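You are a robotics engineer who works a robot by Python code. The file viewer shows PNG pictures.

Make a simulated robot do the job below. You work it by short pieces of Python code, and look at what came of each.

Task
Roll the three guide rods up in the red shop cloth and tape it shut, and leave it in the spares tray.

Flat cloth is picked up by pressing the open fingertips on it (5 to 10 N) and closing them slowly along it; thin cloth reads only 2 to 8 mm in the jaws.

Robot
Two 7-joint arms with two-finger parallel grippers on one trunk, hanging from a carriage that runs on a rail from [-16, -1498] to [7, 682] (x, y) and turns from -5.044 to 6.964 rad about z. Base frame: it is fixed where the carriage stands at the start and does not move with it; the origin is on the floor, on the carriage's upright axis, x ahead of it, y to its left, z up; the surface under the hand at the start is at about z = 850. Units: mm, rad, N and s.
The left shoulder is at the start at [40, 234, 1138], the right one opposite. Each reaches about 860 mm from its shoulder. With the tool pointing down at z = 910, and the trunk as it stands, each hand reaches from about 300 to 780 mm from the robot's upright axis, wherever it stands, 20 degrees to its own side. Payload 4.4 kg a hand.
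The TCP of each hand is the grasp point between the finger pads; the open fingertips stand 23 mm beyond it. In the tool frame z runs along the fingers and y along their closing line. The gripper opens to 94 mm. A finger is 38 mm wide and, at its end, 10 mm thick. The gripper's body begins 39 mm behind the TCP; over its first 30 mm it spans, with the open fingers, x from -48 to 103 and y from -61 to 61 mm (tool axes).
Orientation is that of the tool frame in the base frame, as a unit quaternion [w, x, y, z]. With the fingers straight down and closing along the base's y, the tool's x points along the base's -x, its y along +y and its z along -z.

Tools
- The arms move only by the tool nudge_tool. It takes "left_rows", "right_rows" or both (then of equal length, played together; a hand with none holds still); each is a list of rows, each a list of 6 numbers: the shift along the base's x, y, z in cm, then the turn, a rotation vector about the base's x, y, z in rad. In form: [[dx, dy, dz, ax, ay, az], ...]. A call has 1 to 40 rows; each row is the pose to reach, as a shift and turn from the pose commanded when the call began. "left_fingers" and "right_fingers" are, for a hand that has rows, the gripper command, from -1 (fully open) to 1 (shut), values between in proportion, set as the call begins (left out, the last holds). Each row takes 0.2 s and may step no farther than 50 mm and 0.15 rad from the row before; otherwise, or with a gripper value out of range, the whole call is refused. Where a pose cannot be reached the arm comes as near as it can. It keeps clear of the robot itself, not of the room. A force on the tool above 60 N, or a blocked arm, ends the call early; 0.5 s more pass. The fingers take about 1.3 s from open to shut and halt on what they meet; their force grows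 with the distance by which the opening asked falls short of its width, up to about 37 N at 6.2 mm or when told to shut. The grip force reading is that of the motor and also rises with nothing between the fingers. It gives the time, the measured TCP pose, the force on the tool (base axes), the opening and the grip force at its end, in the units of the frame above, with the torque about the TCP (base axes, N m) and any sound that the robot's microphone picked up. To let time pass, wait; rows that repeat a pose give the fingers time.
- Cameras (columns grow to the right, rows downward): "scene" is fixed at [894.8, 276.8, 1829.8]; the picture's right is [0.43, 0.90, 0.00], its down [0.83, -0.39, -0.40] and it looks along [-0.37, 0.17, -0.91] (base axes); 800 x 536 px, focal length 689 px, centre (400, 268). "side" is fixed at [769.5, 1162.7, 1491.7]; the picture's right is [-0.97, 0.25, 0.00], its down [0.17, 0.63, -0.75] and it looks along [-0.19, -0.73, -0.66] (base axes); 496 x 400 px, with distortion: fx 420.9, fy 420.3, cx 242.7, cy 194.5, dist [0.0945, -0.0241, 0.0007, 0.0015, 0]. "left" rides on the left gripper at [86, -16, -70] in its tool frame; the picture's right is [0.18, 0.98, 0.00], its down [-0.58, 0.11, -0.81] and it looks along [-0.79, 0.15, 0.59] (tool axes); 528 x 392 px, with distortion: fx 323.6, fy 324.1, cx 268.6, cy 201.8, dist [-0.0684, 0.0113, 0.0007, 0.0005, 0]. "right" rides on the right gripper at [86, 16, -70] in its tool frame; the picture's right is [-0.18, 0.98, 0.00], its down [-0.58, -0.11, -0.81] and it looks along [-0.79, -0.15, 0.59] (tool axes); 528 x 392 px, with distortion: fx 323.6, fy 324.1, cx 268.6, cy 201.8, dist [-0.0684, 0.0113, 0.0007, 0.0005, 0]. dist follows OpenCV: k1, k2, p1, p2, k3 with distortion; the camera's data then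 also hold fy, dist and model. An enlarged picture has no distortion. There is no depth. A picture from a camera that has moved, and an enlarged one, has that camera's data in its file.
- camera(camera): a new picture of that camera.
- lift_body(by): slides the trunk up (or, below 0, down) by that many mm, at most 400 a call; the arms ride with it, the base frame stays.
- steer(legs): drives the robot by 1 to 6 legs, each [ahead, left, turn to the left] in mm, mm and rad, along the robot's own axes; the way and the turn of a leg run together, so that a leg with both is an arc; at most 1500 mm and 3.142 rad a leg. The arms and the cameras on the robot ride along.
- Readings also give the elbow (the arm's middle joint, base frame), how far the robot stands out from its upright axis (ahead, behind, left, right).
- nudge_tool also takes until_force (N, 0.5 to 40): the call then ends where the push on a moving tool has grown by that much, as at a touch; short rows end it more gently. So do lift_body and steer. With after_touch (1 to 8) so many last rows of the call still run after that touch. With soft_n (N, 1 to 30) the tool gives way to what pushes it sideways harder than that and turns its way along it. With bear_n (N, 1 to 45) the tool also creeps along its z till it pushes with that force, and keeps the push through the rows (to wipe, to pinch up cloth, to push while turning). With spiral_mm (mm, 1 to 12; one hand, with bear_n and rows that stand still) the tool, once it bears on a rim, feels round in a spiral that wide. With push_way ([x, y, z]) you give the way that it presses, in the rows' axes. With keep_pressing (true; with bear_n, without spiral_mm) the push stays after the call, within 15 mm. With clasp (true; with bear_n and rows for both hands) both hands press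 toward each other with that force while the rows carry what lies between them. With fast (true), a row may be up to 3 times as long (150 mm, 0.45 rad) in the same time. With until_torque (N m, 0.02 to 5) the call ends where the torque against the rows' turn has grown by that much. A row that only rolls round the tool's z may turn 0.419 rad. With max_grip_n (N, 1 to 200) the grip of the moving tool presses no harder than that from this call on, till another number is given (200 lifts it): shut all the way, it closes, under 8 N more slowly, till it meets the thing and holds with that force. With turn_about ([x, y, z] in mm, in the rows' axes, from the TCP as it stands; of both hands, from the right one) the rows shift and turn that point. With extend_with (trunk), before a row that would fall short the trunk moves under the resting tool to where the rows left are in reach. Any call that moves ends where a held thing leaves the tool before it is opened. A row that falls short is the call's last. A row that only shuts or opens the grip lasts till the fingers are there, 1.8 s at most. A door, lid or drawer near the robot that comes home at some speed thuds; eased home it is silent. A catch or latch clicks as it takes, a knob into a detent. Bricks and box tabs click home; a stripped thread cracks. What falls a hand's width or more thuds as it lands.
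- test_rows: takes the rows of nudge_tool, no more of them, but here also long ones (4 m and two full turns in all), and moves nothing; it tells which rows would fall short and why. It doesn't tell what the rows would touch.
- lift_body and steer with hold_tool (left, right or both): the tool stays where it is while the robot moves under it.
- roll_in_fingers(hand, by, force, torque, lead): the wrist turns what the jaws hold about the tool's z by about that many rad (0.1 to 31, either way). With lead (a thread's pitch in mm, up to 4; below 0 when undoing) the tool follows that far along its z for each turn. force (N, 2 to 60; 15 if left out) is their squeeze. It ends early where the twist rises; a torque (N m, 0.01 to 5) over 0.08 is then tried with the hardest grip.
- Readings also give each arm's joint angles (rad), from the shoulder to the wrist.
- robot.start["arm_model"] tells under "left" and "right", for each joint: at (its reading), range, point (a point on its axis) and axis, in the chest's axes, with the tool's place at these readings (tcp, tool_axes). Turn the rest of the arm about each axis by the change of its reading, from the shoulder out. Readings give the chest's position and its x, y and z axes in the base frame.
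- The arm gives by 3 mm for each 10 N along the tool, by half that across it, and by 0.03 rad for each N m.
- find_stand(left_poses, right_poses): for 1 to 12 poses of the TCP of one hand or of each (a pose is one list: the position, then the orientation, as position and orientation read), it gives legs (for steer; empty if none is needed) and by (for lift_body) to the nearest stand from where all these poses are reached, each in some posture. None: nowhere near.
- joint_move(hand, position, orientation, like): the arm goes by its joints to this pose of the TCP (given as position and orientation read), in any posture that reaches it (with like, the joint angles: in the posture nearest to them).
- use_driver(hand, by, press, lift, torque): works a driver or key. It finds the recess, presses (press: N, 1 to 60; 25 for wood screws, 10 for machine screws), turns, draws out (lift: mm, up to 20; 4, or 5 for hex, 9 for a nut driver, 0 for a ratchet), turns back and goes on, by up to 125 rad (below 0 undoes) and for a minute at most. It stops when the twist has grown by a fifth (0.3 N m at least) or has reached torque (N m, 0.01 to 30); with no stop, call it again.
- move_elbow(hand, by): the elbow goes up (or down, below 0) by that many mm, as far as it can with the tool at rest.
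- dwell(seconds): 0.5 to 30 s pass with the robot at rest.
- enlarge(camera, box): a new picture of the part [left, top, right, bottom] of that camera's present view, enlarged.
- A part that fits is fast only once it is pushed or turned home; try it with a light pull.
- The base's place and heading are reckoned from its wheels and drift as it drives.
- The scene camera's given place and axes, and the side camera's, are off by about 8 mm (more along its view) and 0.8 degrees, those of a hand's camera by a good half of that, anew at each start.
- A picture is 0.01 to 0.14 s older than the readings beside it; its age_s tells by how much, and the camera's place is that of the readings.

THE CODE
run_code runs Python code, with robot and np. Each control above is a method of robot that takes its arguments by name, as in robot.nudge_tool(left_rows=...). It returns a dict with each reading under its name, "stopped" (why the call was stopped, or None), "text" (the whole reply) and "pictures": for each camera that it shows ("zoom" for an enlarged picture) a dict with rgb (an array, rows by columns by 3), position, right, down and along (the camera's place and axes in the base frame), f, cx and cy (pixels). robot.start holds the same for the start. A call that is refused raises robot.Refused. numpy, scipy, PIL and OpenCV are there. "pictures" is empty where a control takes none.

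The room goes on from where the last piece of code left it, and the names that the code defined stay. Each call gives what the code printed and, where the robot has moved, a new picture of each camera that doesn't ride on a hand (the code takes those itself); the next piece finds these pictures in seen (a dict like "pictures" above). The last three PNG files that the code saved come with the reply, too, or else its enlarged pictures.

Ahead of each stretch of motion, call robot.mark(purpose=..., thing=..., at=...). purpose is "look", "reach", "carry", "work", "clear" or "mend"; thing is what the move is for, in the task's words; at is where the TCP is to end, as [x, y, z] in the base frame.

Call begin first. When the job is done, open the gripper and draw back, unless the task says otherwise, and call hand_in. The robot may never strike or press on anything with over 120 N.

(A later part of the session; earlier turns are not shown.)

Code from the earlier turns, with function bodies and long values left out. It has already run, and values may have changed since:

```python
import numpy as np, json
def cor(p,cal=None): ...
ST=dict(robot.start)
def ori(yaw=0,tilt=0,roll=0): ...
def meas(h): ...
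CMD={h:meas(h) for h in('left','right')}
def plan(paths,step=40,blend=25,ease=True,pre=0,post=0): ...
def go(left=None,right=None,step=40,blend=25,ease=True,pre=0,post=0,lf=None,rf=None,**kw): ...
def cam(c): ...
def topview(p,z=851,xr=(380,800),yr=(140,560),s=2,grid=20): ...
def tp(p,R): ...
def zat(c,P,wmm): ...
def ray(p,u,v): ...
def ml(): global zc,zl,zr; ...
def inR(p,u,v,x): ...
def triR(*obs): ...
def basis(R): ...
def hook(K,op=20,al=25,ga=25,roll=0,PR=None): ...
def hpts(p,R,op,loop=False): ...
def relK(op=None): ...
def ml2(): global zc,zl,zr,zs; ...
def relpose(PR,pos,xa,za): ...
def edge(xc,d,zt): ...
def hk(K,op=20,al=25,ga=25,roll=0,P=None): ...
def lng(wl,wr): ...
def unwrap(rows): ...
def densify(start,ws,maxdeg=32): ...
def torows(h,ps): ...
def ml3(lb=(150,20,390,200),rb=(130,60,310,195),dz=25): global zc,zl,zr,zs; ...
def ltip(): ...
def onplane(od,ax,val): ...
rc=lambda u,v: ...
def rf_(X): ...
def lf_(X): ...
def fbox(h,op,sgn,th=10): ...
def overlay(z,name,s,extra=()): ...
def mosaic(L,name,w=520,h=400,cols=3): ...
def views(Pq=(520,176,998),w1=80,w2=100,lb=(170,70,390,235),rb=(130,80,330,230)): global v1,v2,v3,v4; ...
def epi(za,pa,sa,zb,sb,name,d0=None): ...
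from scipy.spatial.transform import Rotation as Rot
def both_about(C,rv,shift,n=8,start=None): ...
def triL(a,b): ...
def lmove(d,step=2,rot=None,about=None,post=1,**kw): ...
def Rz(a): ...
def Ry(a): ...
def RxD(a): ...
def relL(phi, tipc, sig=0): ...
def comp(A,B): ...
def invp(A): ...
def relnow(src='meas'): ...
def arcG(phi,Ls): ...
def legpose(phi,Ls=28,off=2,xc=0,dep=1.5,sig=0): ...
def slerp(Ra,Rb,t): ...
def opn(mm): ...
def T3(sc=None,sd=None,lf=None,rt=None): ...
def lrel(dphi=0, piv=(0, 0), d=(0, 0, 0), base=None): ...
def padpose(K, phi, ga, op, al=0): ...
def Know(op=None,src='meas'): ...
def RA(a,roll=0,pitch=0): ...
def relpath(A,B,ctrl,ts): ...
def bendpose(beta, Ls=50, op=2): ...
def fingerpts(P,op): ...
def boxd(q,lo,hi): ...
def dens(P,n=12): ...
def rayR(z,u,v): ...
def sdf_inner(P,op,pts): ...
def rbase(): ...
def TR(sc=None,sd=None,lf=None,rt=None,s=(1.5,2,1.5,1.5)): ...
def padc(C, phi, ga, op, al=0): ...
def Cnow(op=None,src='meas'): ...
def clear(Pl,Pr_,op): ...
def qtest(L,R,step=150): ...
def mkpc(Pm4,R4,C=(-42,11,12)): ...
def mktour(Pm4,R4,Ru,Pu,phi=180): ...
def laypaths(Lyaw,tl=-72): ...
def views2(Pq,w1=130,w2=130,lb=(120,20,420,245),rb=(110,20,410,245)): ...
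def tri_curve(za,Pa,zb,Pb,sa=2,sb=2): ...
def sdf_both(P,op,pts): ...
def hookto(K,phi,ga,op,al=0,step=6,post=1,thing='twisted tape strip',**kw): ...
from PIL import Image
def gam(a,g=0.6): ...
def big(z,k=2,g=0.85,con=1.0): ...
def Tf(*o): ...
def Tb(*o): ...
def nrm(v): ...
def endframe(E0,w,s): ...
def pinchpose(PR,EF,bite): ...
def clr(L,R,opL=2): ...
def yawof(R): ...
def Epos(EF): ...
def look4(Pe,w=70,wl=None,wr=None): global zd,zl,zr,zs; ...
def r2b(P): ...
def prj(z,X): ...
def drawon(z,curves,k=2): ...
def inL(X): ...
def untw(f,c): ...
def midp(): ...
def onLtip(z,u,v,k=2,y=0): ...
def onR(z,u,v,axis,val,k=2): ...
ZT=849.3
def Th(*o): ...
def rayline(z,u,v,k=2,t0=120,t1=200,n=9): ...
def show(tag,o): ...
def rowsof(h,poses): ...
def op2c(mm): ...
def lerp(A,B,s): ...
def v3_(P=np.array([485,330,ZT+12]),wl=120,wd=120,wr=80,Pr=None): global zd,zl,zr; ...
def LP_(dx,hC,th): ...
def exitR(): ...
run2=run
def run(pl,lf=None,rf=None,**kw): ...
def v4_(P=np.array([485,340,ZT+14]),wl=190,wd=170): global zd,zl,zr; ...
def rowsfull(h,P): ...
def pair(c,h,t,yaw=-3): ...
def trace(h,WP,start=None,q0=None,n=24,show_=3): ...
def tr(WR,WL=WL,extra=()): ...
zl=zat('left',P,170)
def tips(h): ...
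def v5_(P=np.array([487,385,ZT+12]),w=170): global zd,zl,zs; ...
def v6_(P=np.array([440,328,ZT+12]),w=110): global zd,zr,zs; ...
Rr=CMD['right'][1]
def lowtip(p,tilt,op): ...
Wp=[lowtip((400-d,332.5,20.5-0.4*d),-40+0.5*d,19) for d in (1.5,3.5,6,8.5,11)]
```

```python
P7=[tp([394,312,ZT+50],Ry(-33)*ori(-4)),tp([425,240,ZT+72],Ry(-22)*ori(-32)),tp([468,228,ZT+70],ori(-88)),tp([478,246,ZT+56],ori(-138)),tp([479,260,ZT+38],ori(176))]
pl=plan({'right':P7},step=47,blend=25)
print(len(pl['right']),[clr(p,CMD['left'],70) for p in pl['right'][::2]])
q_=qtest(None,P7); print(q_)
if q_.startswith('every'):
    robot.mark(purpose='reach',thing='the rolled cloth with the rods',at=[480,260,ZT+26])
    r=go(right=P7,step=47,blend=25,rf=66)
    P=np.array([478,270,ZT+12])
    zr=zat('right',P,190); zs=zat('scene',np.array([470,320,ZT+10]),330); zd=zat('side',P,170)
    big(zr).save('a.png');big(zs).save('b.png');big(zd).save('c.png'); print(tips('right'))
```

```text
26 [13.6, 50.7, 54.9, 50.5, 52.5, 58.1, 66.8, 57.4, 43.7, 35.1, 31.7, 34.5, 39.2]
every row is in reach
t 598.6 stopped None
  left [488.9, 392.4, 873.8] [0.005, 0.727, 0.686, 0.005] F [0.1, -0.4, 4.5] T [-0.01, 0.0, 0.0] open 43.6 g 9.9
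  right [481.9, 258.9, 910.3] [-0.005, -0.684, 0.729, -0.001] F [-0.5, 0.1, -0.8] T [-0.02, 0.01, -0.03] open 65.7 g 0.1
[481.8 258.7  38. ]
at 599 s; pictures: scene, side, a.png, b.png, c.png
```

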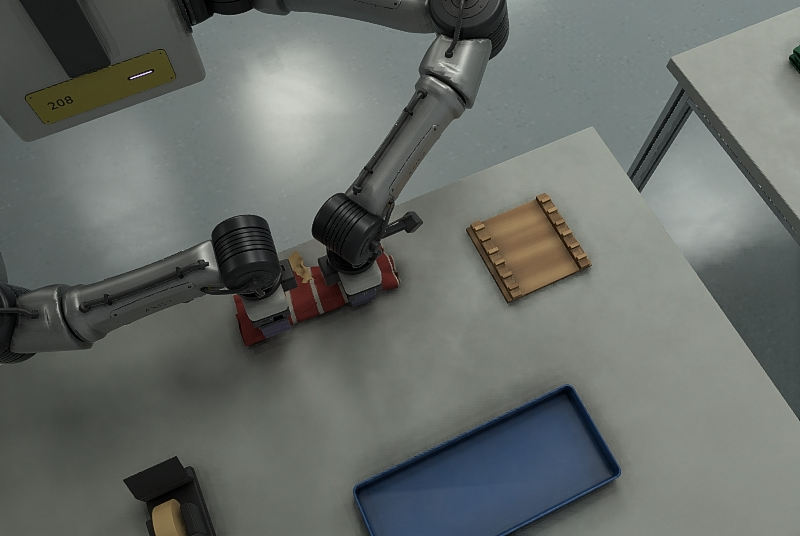

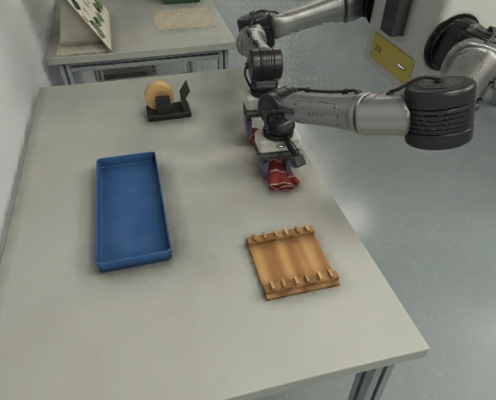

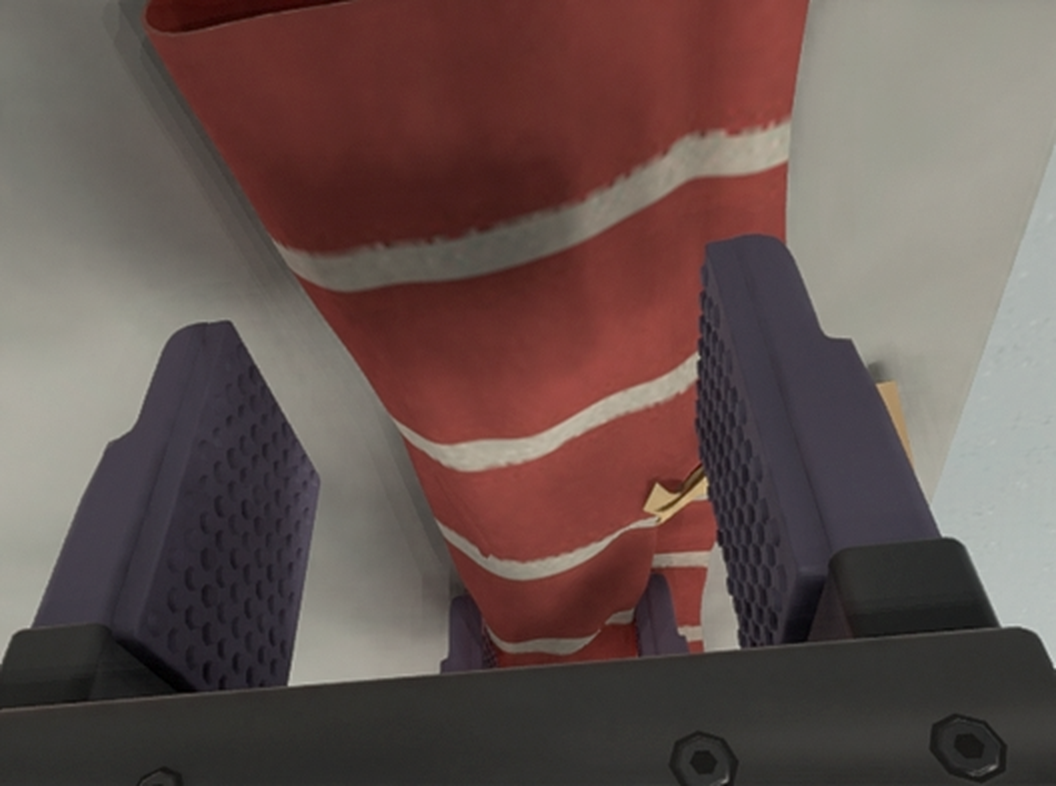

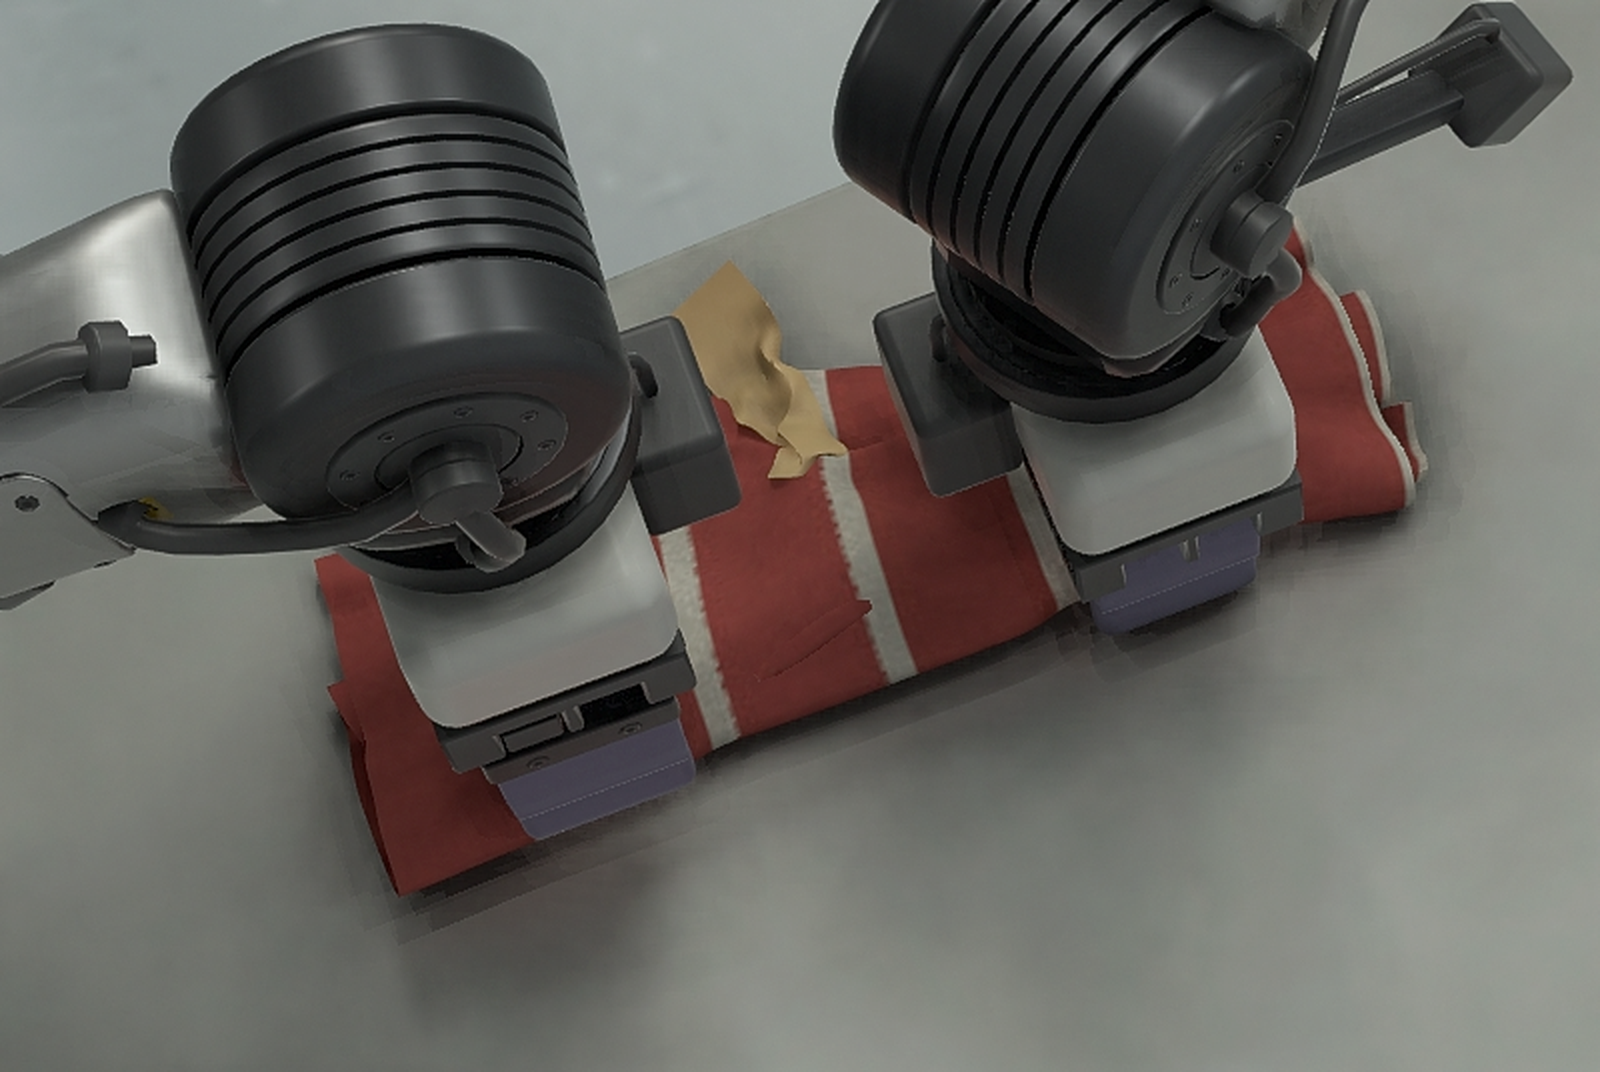

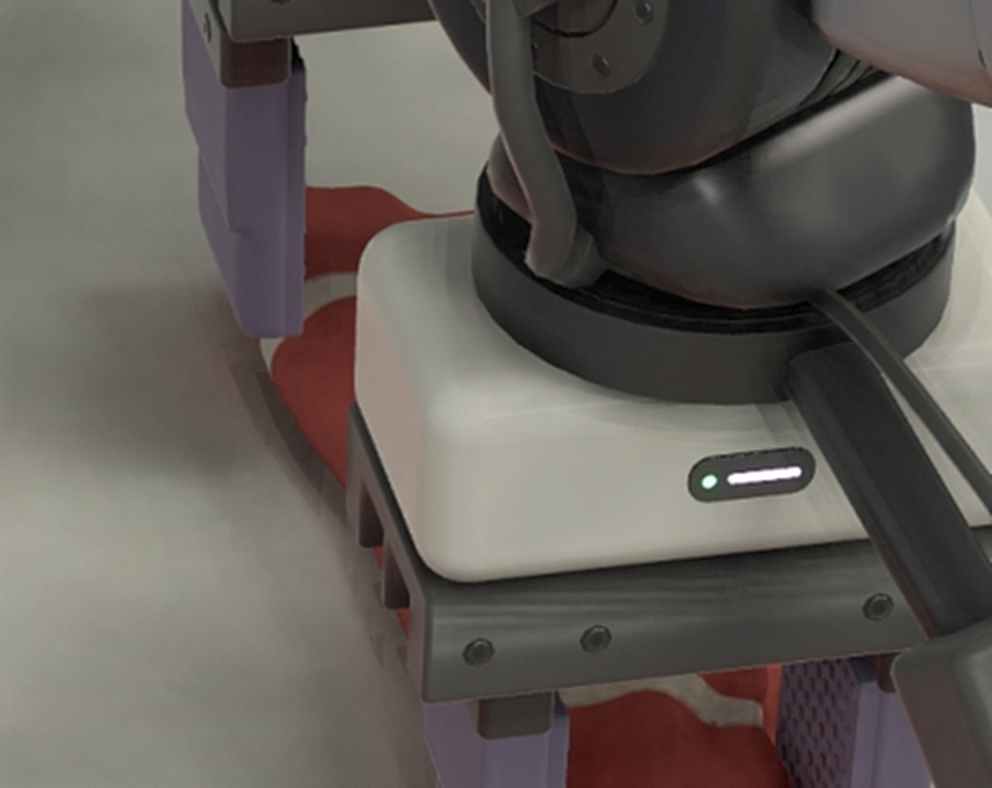

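```python
def onh(z,u,v,h,k=2):
    o,d=ray(cor(z),u/k,v/k); s=(ZT+h-o[2])/d[2]; return (o+d*s-[0,0,ZT]).round(1)
for u,v in [(148,20),(275,245),(398,425),(440,527),(482,630)]: print('R front',onh(zr,u,v,11))
for u,v in [(400,893),(530,840),(725,742),(903,678),(1060,612)]: print('S front',onh(zs,u,v,11))
for u,v in [(790,140),(690,160),(805,0),(785,230)]: print('R flap',onh(zr,u,v,3))
for u,v in [(320,560),(330,686),(825,370),(730,262)]: print('S rear',onh(zs,u,v,3),onh(zs,u,v,10))
print(yawof(meas('left')[1]),yawof(meas('right')[1]))
zr2=cam('right'); big(zr2,2,0.7).save('a.png')
Image.fromarray(topview(zs,z=ZT+10,xr=(390,550),yr=(190,480),s=4)).save('b.png')
```

```text
R front [516.9 208.   11. ]
R front [515.8 243.7  11. ]
R front [510.  290.2  11. ]
R front [511.9 327.5  11. ]
R front [514.7 381.1  11. ]
S front [510.4 207.   11. ]
S front [511.2 237.5  11. ]
S front [508.3 285.5  11. ]
S front [511.3 327.8  11. ]
S front [511.9 366.4  11. ]
R flap [429.8 251.4   3. ]
R flap [445.6 250.8   3. ]
R flap [428.8 231.    3. ]
R flap [429.7 268.1   3. ]
S rear [423.4 217.7   3. ] [426.7 218.1  10. ]
S rear [453.7 209.2   3. ] [456.9 209.7  10. ]
S rear [428.8 341.6   3. ] [432.1 341.2  10. ]
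S rear [392.9 332.    3. ] [396.4 331.6  10. ]
-3.3 176.4
at 599 s; pictures: a.png, b.png
```

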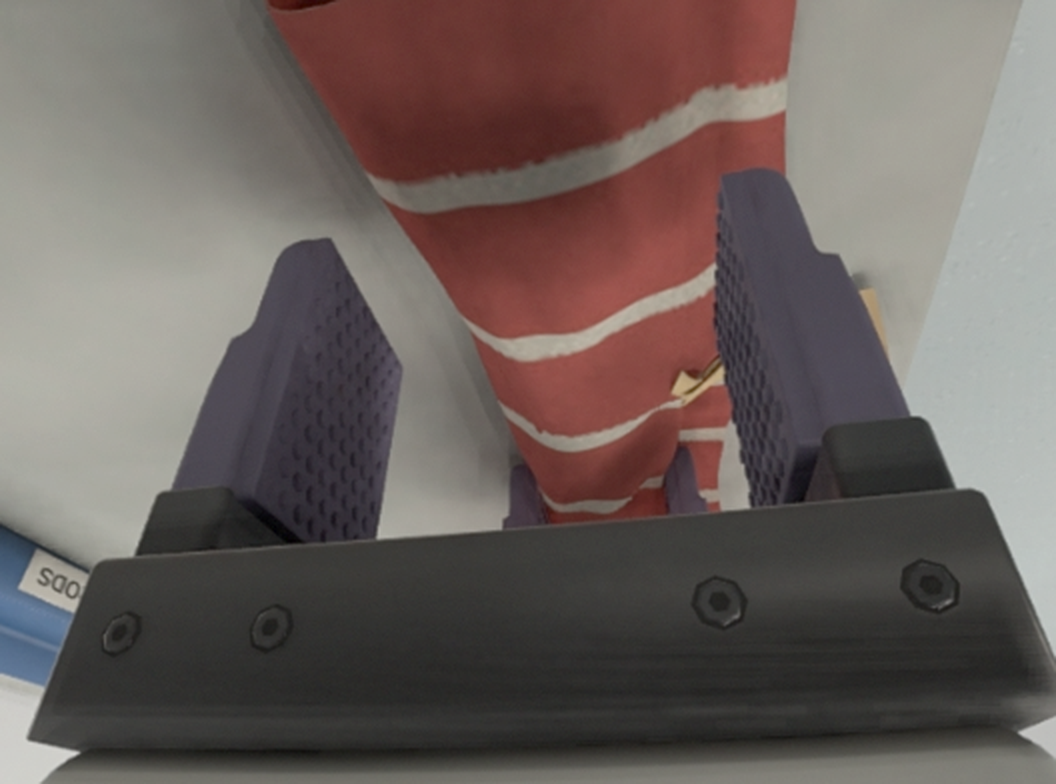

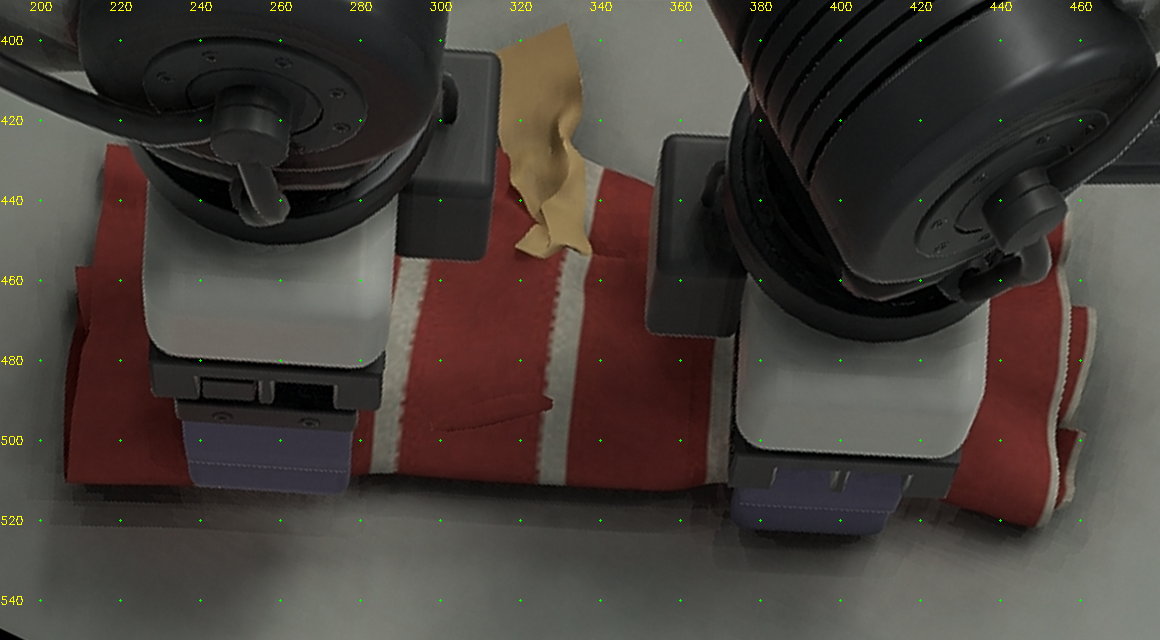

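```python
Rr=ori(176.3)
off=np.array([-2.3,1.0,0])
r=run2(None,[tp(np.array([483.5,259.5,ZT+h])+off,Rr) for h in (33,28,23,19,15.5,12.5,10.5)],until_force=4)
print(tips('right'))
if r['stopped'] is None:
    r=run2(None,[tp(np.array([482,259.5,ZT+10.5])+off,Rr)]*5,rf=54,max_grip_n=7.5)
    print(tips('right'))
def v7_():
    global zr,zs,zl
    zr=cam('right'); zl=cam('left'); zs=zat('scene',np.array([470,320,ZT+10]),330)
    big(zr,2,0.7).save('a.png');big(zs,1).save('b.png');big(zl).save('c.png')
v7_()
```

```text
t 600.4 stopped None
  left [488.9, 392.4, 874.0] [0.005, 0.727, 0.686, 0.005] F [1.0, 0.9, 3.2] T [0.02, -0.02, 0.02] open 43.6 g 9.2
  right [481.9, 259.8, 881.4] [-0.005, -0.688, 0.726, -0.003] F [0.1, 0.2, 0.1] T [-0.01, -0.01, 0.03] open 65.7 g 0.1
[481.8 259.5   9.1]
t 603.0 stopped None
  left [488.9, 392.4, 873.9] [0.005, 0.727, 0.686, 0.005] F [0.1, 0.2, 3.3] T [0.05, -0.05, 0.04] open 43.6 g 9.1
  right [481.1, 260.4, 881.6] [-0.004, -0.688, 0.726, -0.003] F [0.2, -0.3, 0.7] T [0.02, 0.0, 0.01] open 51.7 g 0.3
[481.1 260.2   9.3]
at 603 s; pictures: scene, side, a.png, b.png, c.png
```

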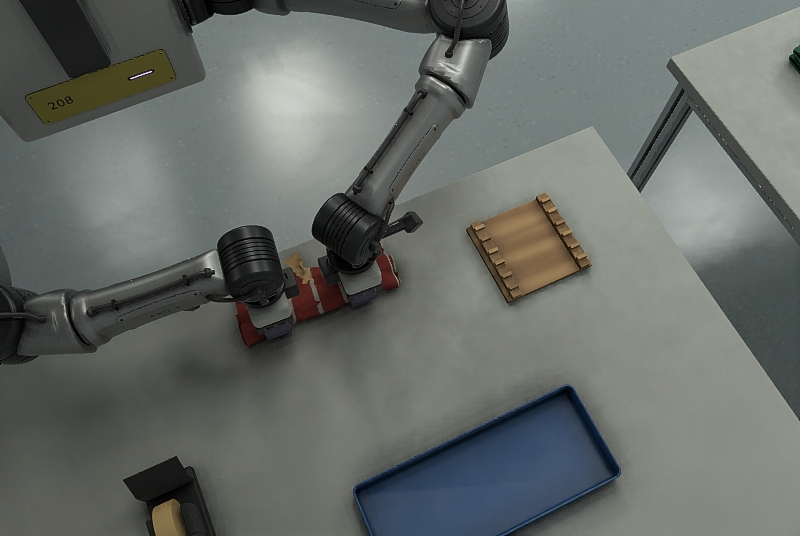

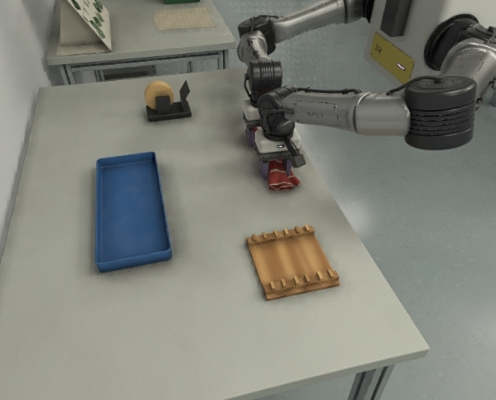

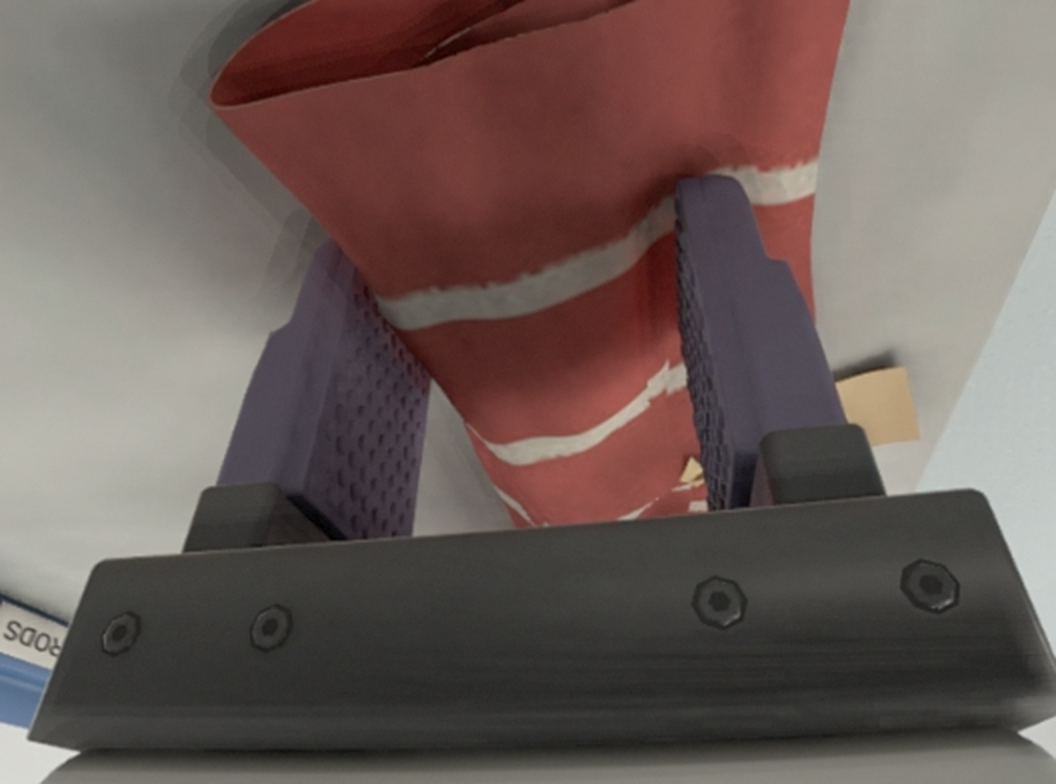

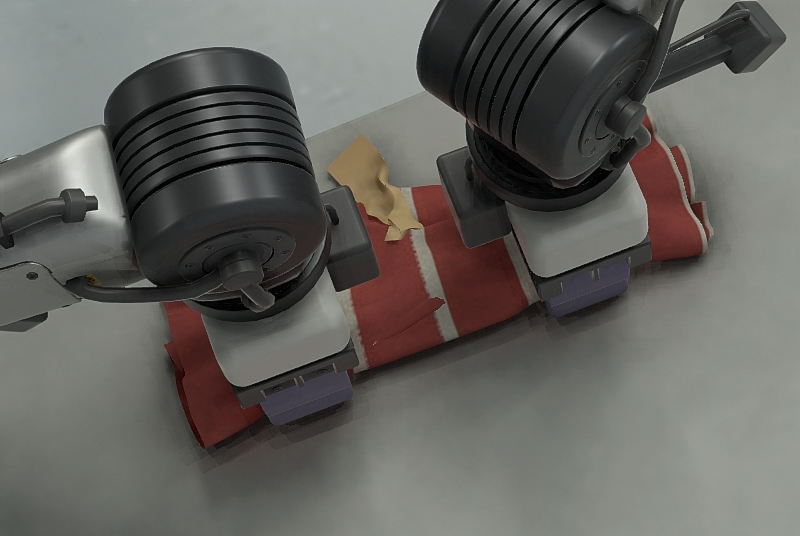

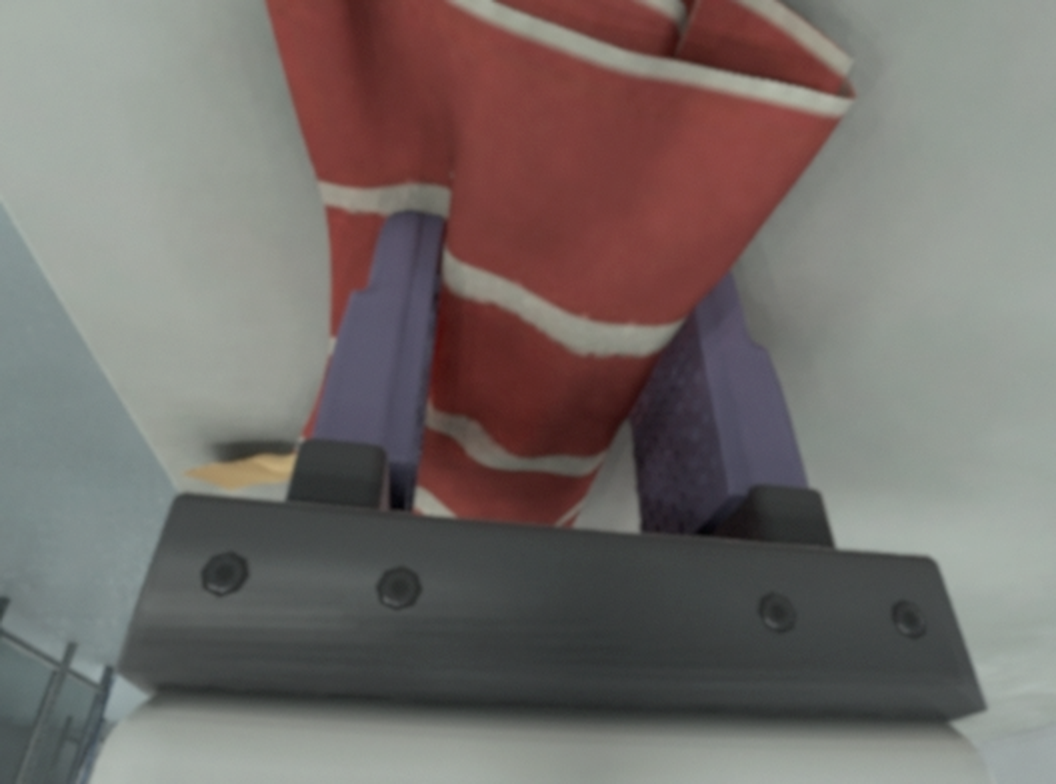

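```python
r=run2(None,[tp(np.array([482,259.5,ZT+h])+off,Rr) for h in (9,7.5,6,4.7,3.7,3.1)],until_force=4)
print(tips('right'))
if r['stopped'] is None:
    robot.mark(purpose='work',thing='clamp the rolled cloth and rods',at=[481,260,ZT+25])
    r=run2(None,[CMD['right']]*4,rf=36,max_grip_n=7.5)
    print(tips('right'))
v7_()
```

```text
t 604.7 stopped None
  left [489.0, 392.4, 874.0] [0.004, 0.727, 0.686, 0.004] F [0.9, 0.3, 2.3] T [-0.01, -0.01, 0.02] open 43.6 g 9.6
  right [479.9, 260.1, 875.9] [-0.002, -0.688, 0.726, -0.003] F [0.5, -0.3, 1.3] T [-0.02, 0.01, 0.04] open 53.6 g 0.2
[479.9 259.9   3.6]
t 606.9 stopped None
  left [489.0, 392.3, 874.1] [0.004, 0.728, 0.686, 0.004] F [3.1, -0.3, 2.1] T [0.03, -0.15, -0.02] open 43.4 g 7.3
  right [480.4, 260.0, 876.0] [-0.005, -0.687, 0.726, -0.001] F [1.0, 0.8, 4.5] T [0.01, -0.03, 0.0] open 43.7 g 9.5
[480.3 259.8   3.7]
at 607 s; pictures: scene, side, a.png, b.png, c.png
```

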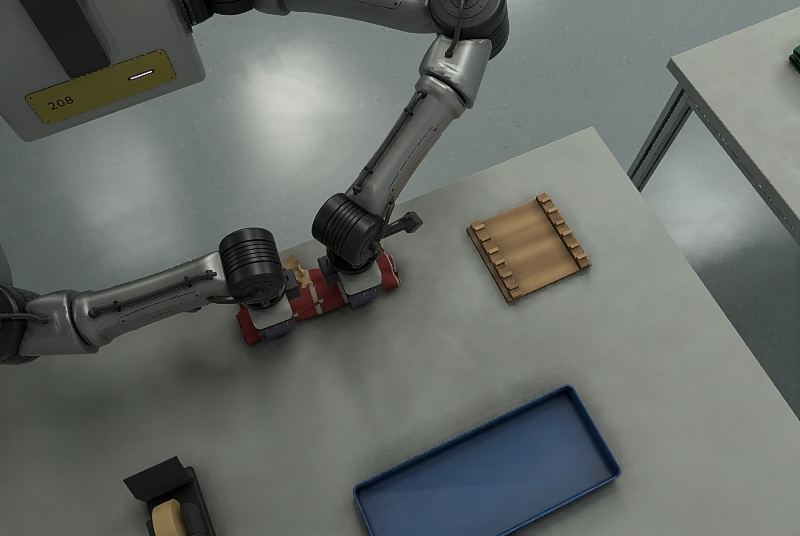

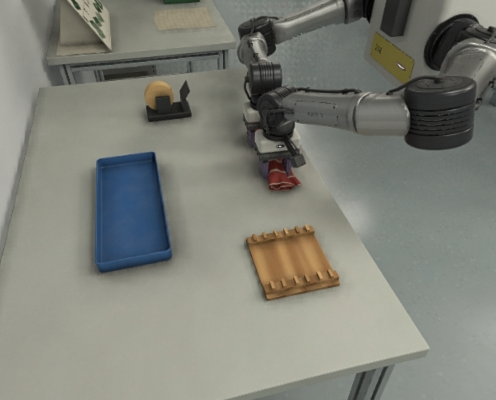

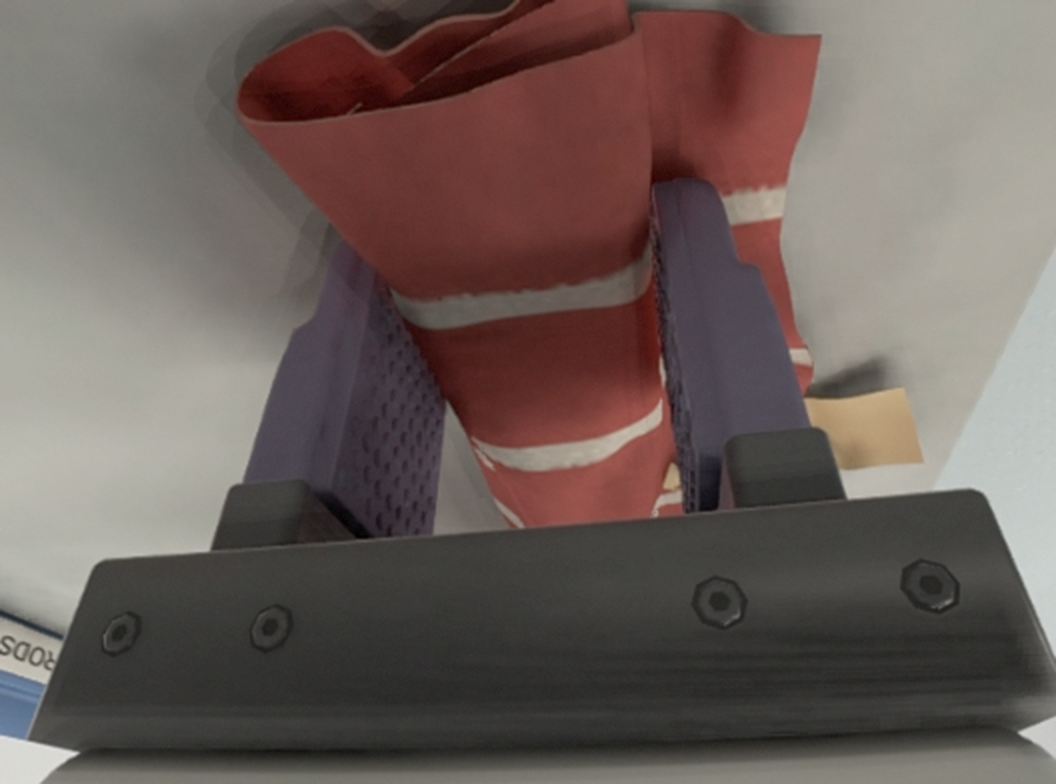

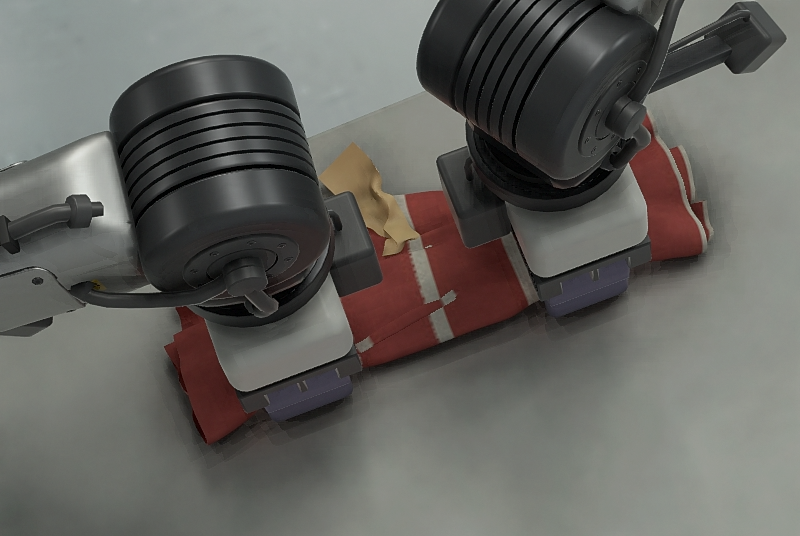

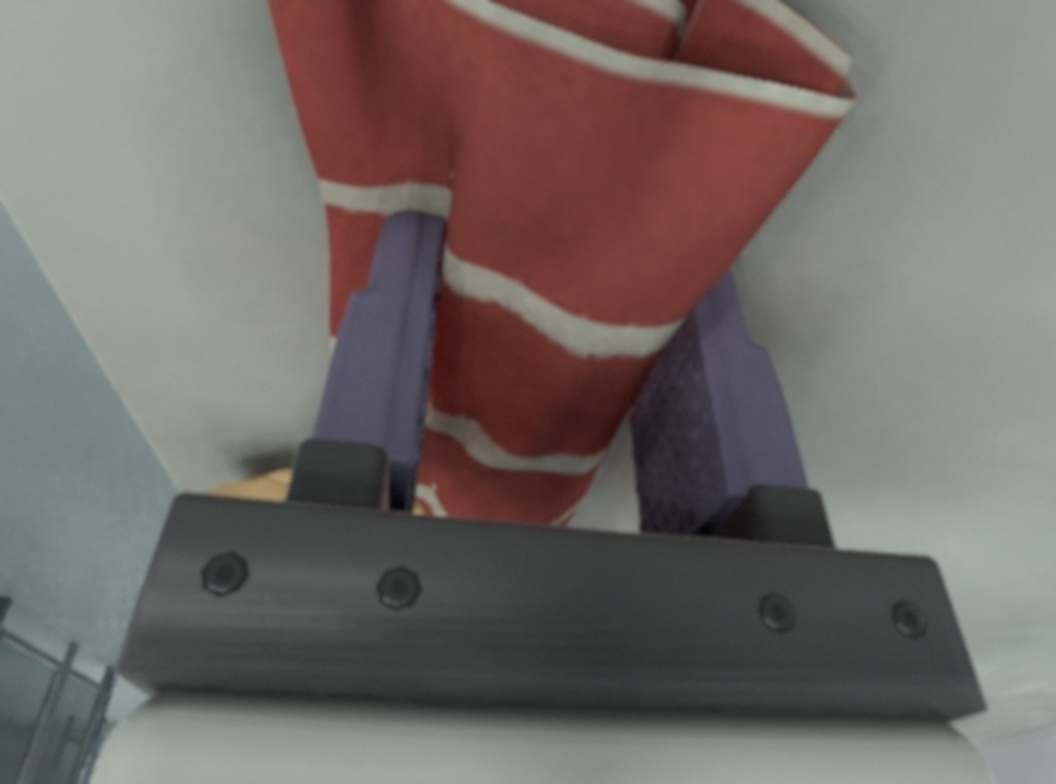

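```python
zs=zat('scene',np.array([475,325,ZT+18]),130); zr=zat('right',np.array([480,300,ZT+20]),90)
big(zs).save('a.png'); big(zr,2,0.7).save('b.png')
zd=zat('side',np.array([480,450,ZT+12]),110); big(zd).save('c.png')
```

```text
at 607 s; pictures: a.png, b.png, c.png
```

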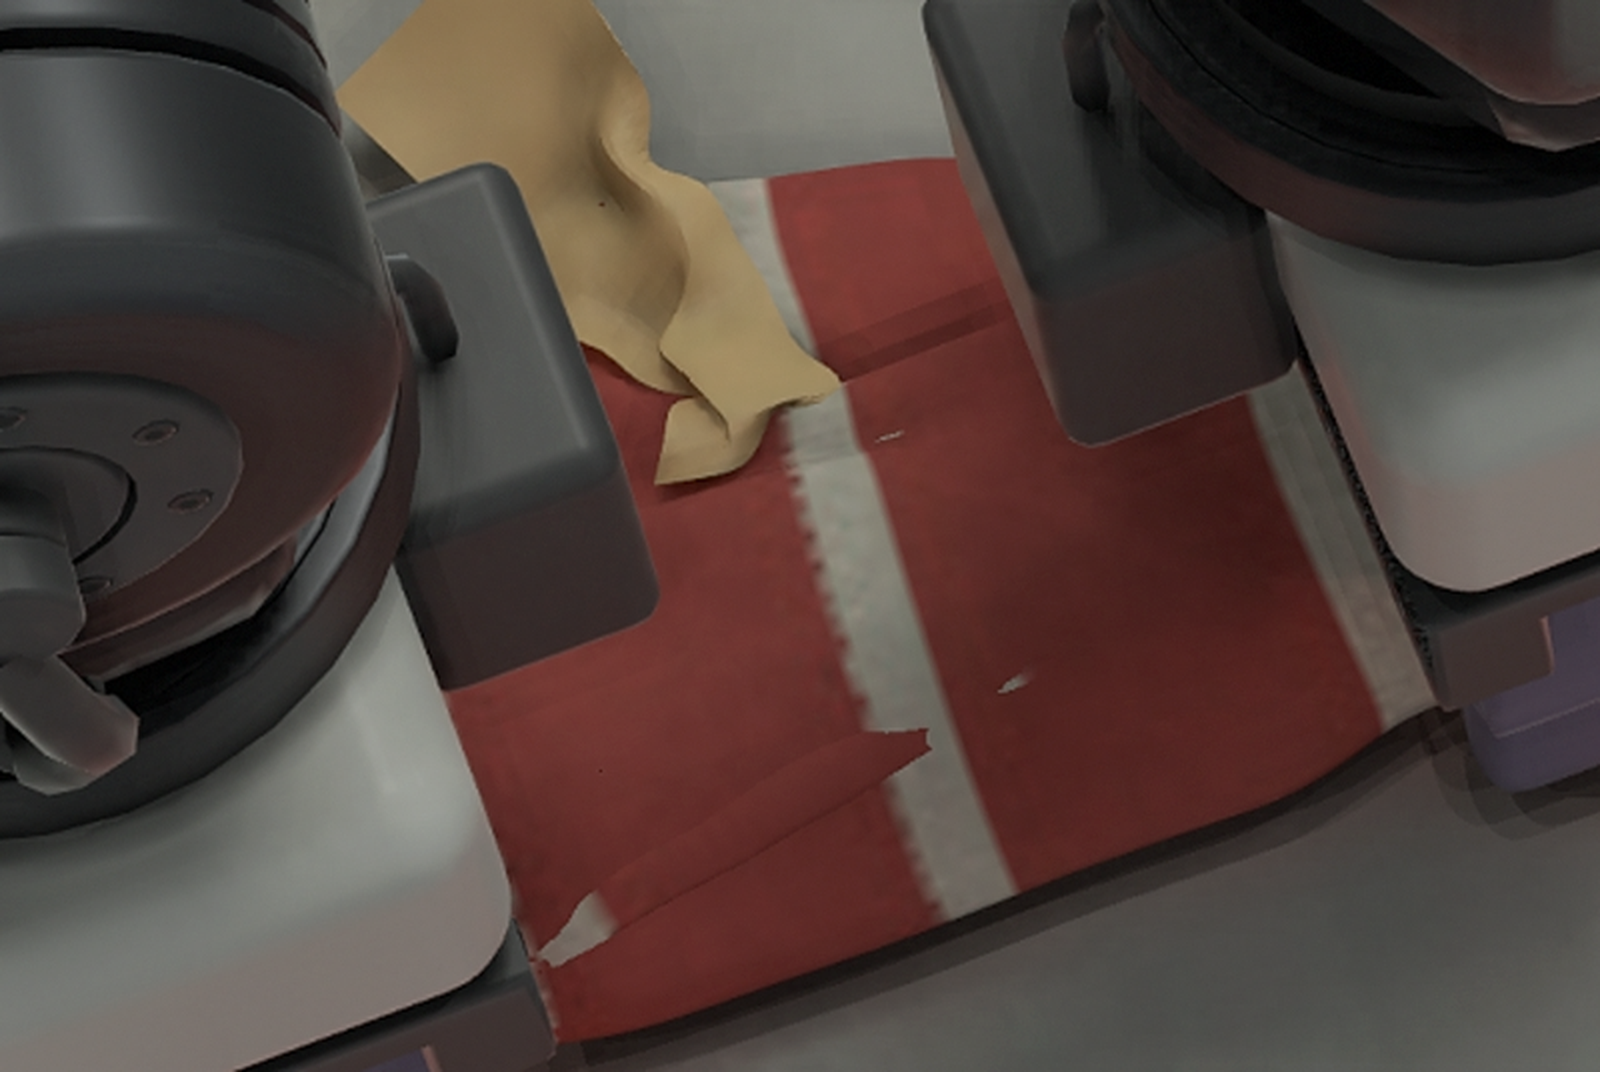

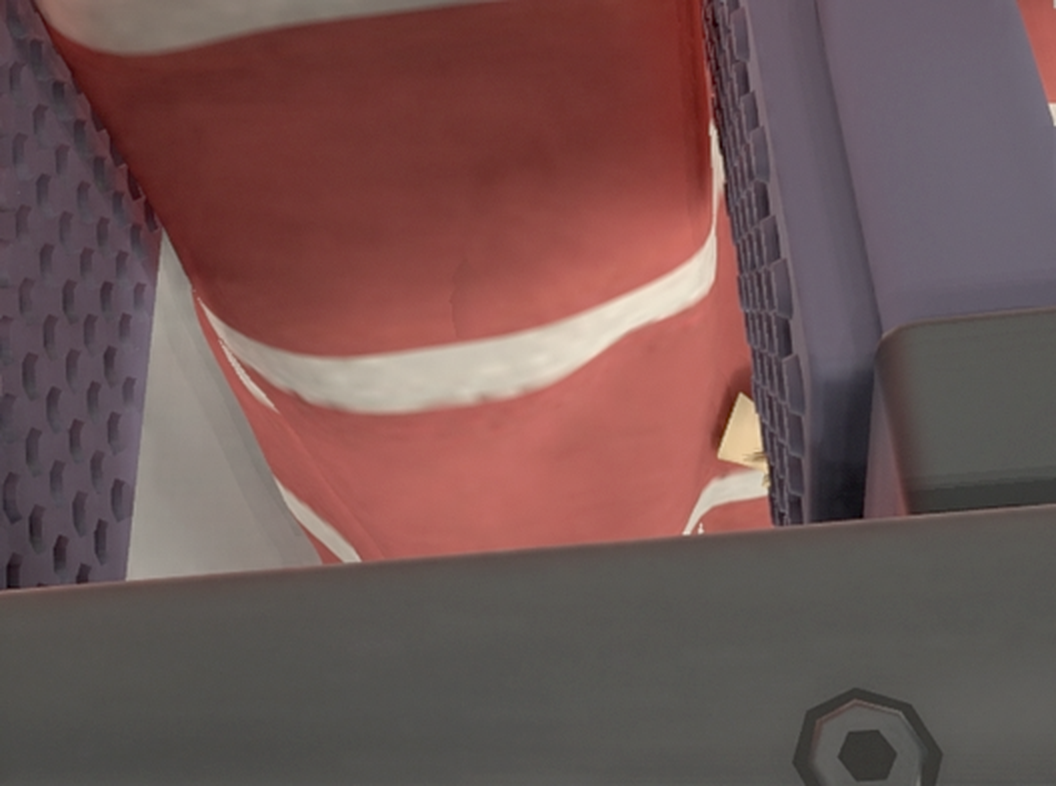

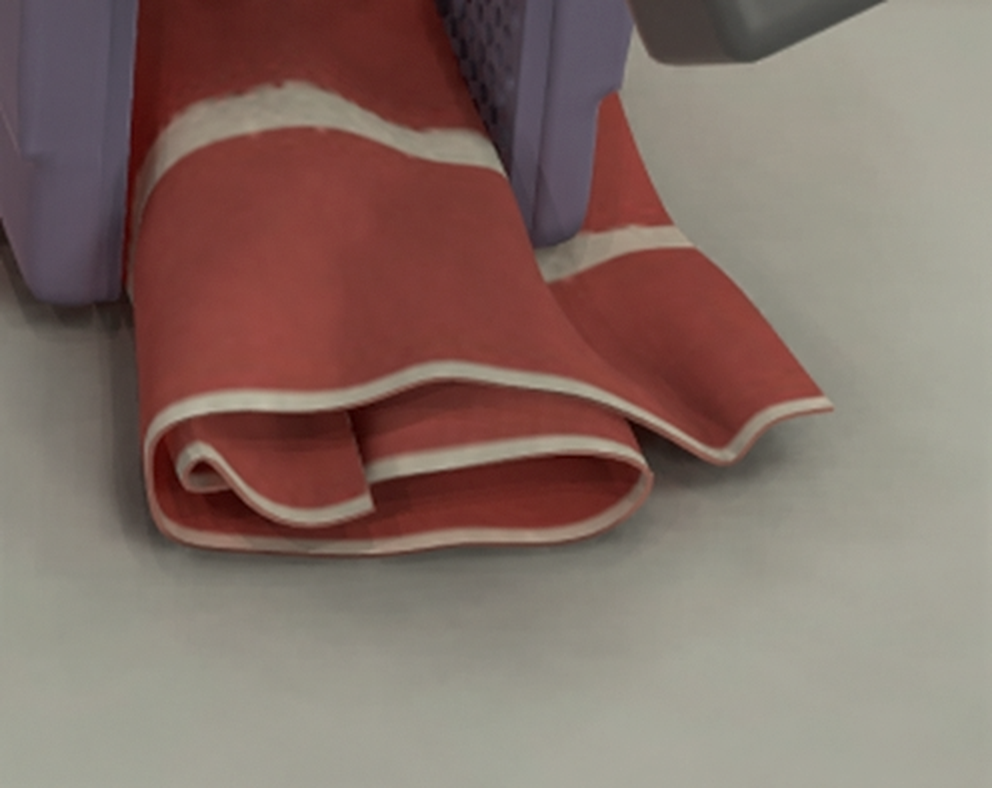

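```python
robot.mark(purpose='work',thing='roll the flap and tape under the rolled cloth',at=[490,393,ZT+36])
r=run2([CMD['left']]*3,[CMD['right']]*3,lf=26,rf=26,max_grip_n=18)
G0={h:CMD[h] for h in('left','right')}
C0=np.array([484.7,326.1,ZT+8.5]); AX=Rz(-3.7).apply([0,1,0]); FW=Rz(-3.7).apply([1,0,0])
def gp(dx,dz,t=0):
    Rg=Rot.from_rotvec(AX*np.radians(t))
    return [(C0+FW*dx+np.array([0,0,dz])+Rg.apply(G0[h][0]-C0),Rg*G0[h][1]) for h in('left','right')]
def run_g(seq,**kw):
    P=[gp(*s) for s in seq]; return run2([p[0] for p in P],[p[1] for p in P],**kw)
print(tips('left'),tips('right'))
if ST['left_opening']>41 and ST['right_opening']>41:
    r=run_g([(0,z) for z in (1,2.5,4.5,7,9.5,11,11,11)])
print(tips('left'),tips('right'))
def v8_(dz=0,dx=0):
    global zr,zl,zd,zs
    zr=cam('right'); zl=cam('left'); zd=zat('side',np.array([485+dx,420,ZT+12+dz*.7]),190); zs=zat('scene',np.array([475+dx,325,ZT+10+dz]),330)
    Image.fromarray(np.hstack([np.array(big(zl,2))[:,200:],np.array(big(zr,2,0.7))[:,150:]])).save('a.png'); big(zd).save('b.png'); big(zs,1).save('c.png')
v8_(10)
```

```text
t 608.6 stopped None
  left [489.2, 394.5, 875.4] [0.0, 0.728, 0.685, 0.001] F [-0.1, 0.0, 4.3] T [0.02, 0.0, -0.03] open 43.3 g 17.8
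  right [480.1, 259.9, 876.4] [-0.004, -0.687, 0.726, -0.004] F [1.2, 1.4, 2.7] T [-0.04, -0.03, -0.1] open 43.3 g 17.6
[489.2 394.5   3.1] [480.1 259.6   4.1]
t 611.1 stopped stopped in row 8 (left hand): the held thing left the tool; the commanded pose is now the measured one
  left [488.6, 394.7, 887.0] [0.003, 0.726, 0.687, 0.003] F [-0.1, -0.2, 0.3] T [-0.01, -0.02, 0.0] open 38.8 g 0.0
  right [482.3, 261.4, 885.7] [-0.002, -0.686, 0.727, -0.004] F [0.5, -1.8, 1.0] T [0.01, -0.05, -0.03] open 24.8 g 1.5
[488.8 394.7  14.7] [482.4 261.2  13.4]
at 612 s; pictures: scene, side, a.png, b.png, c.png
```

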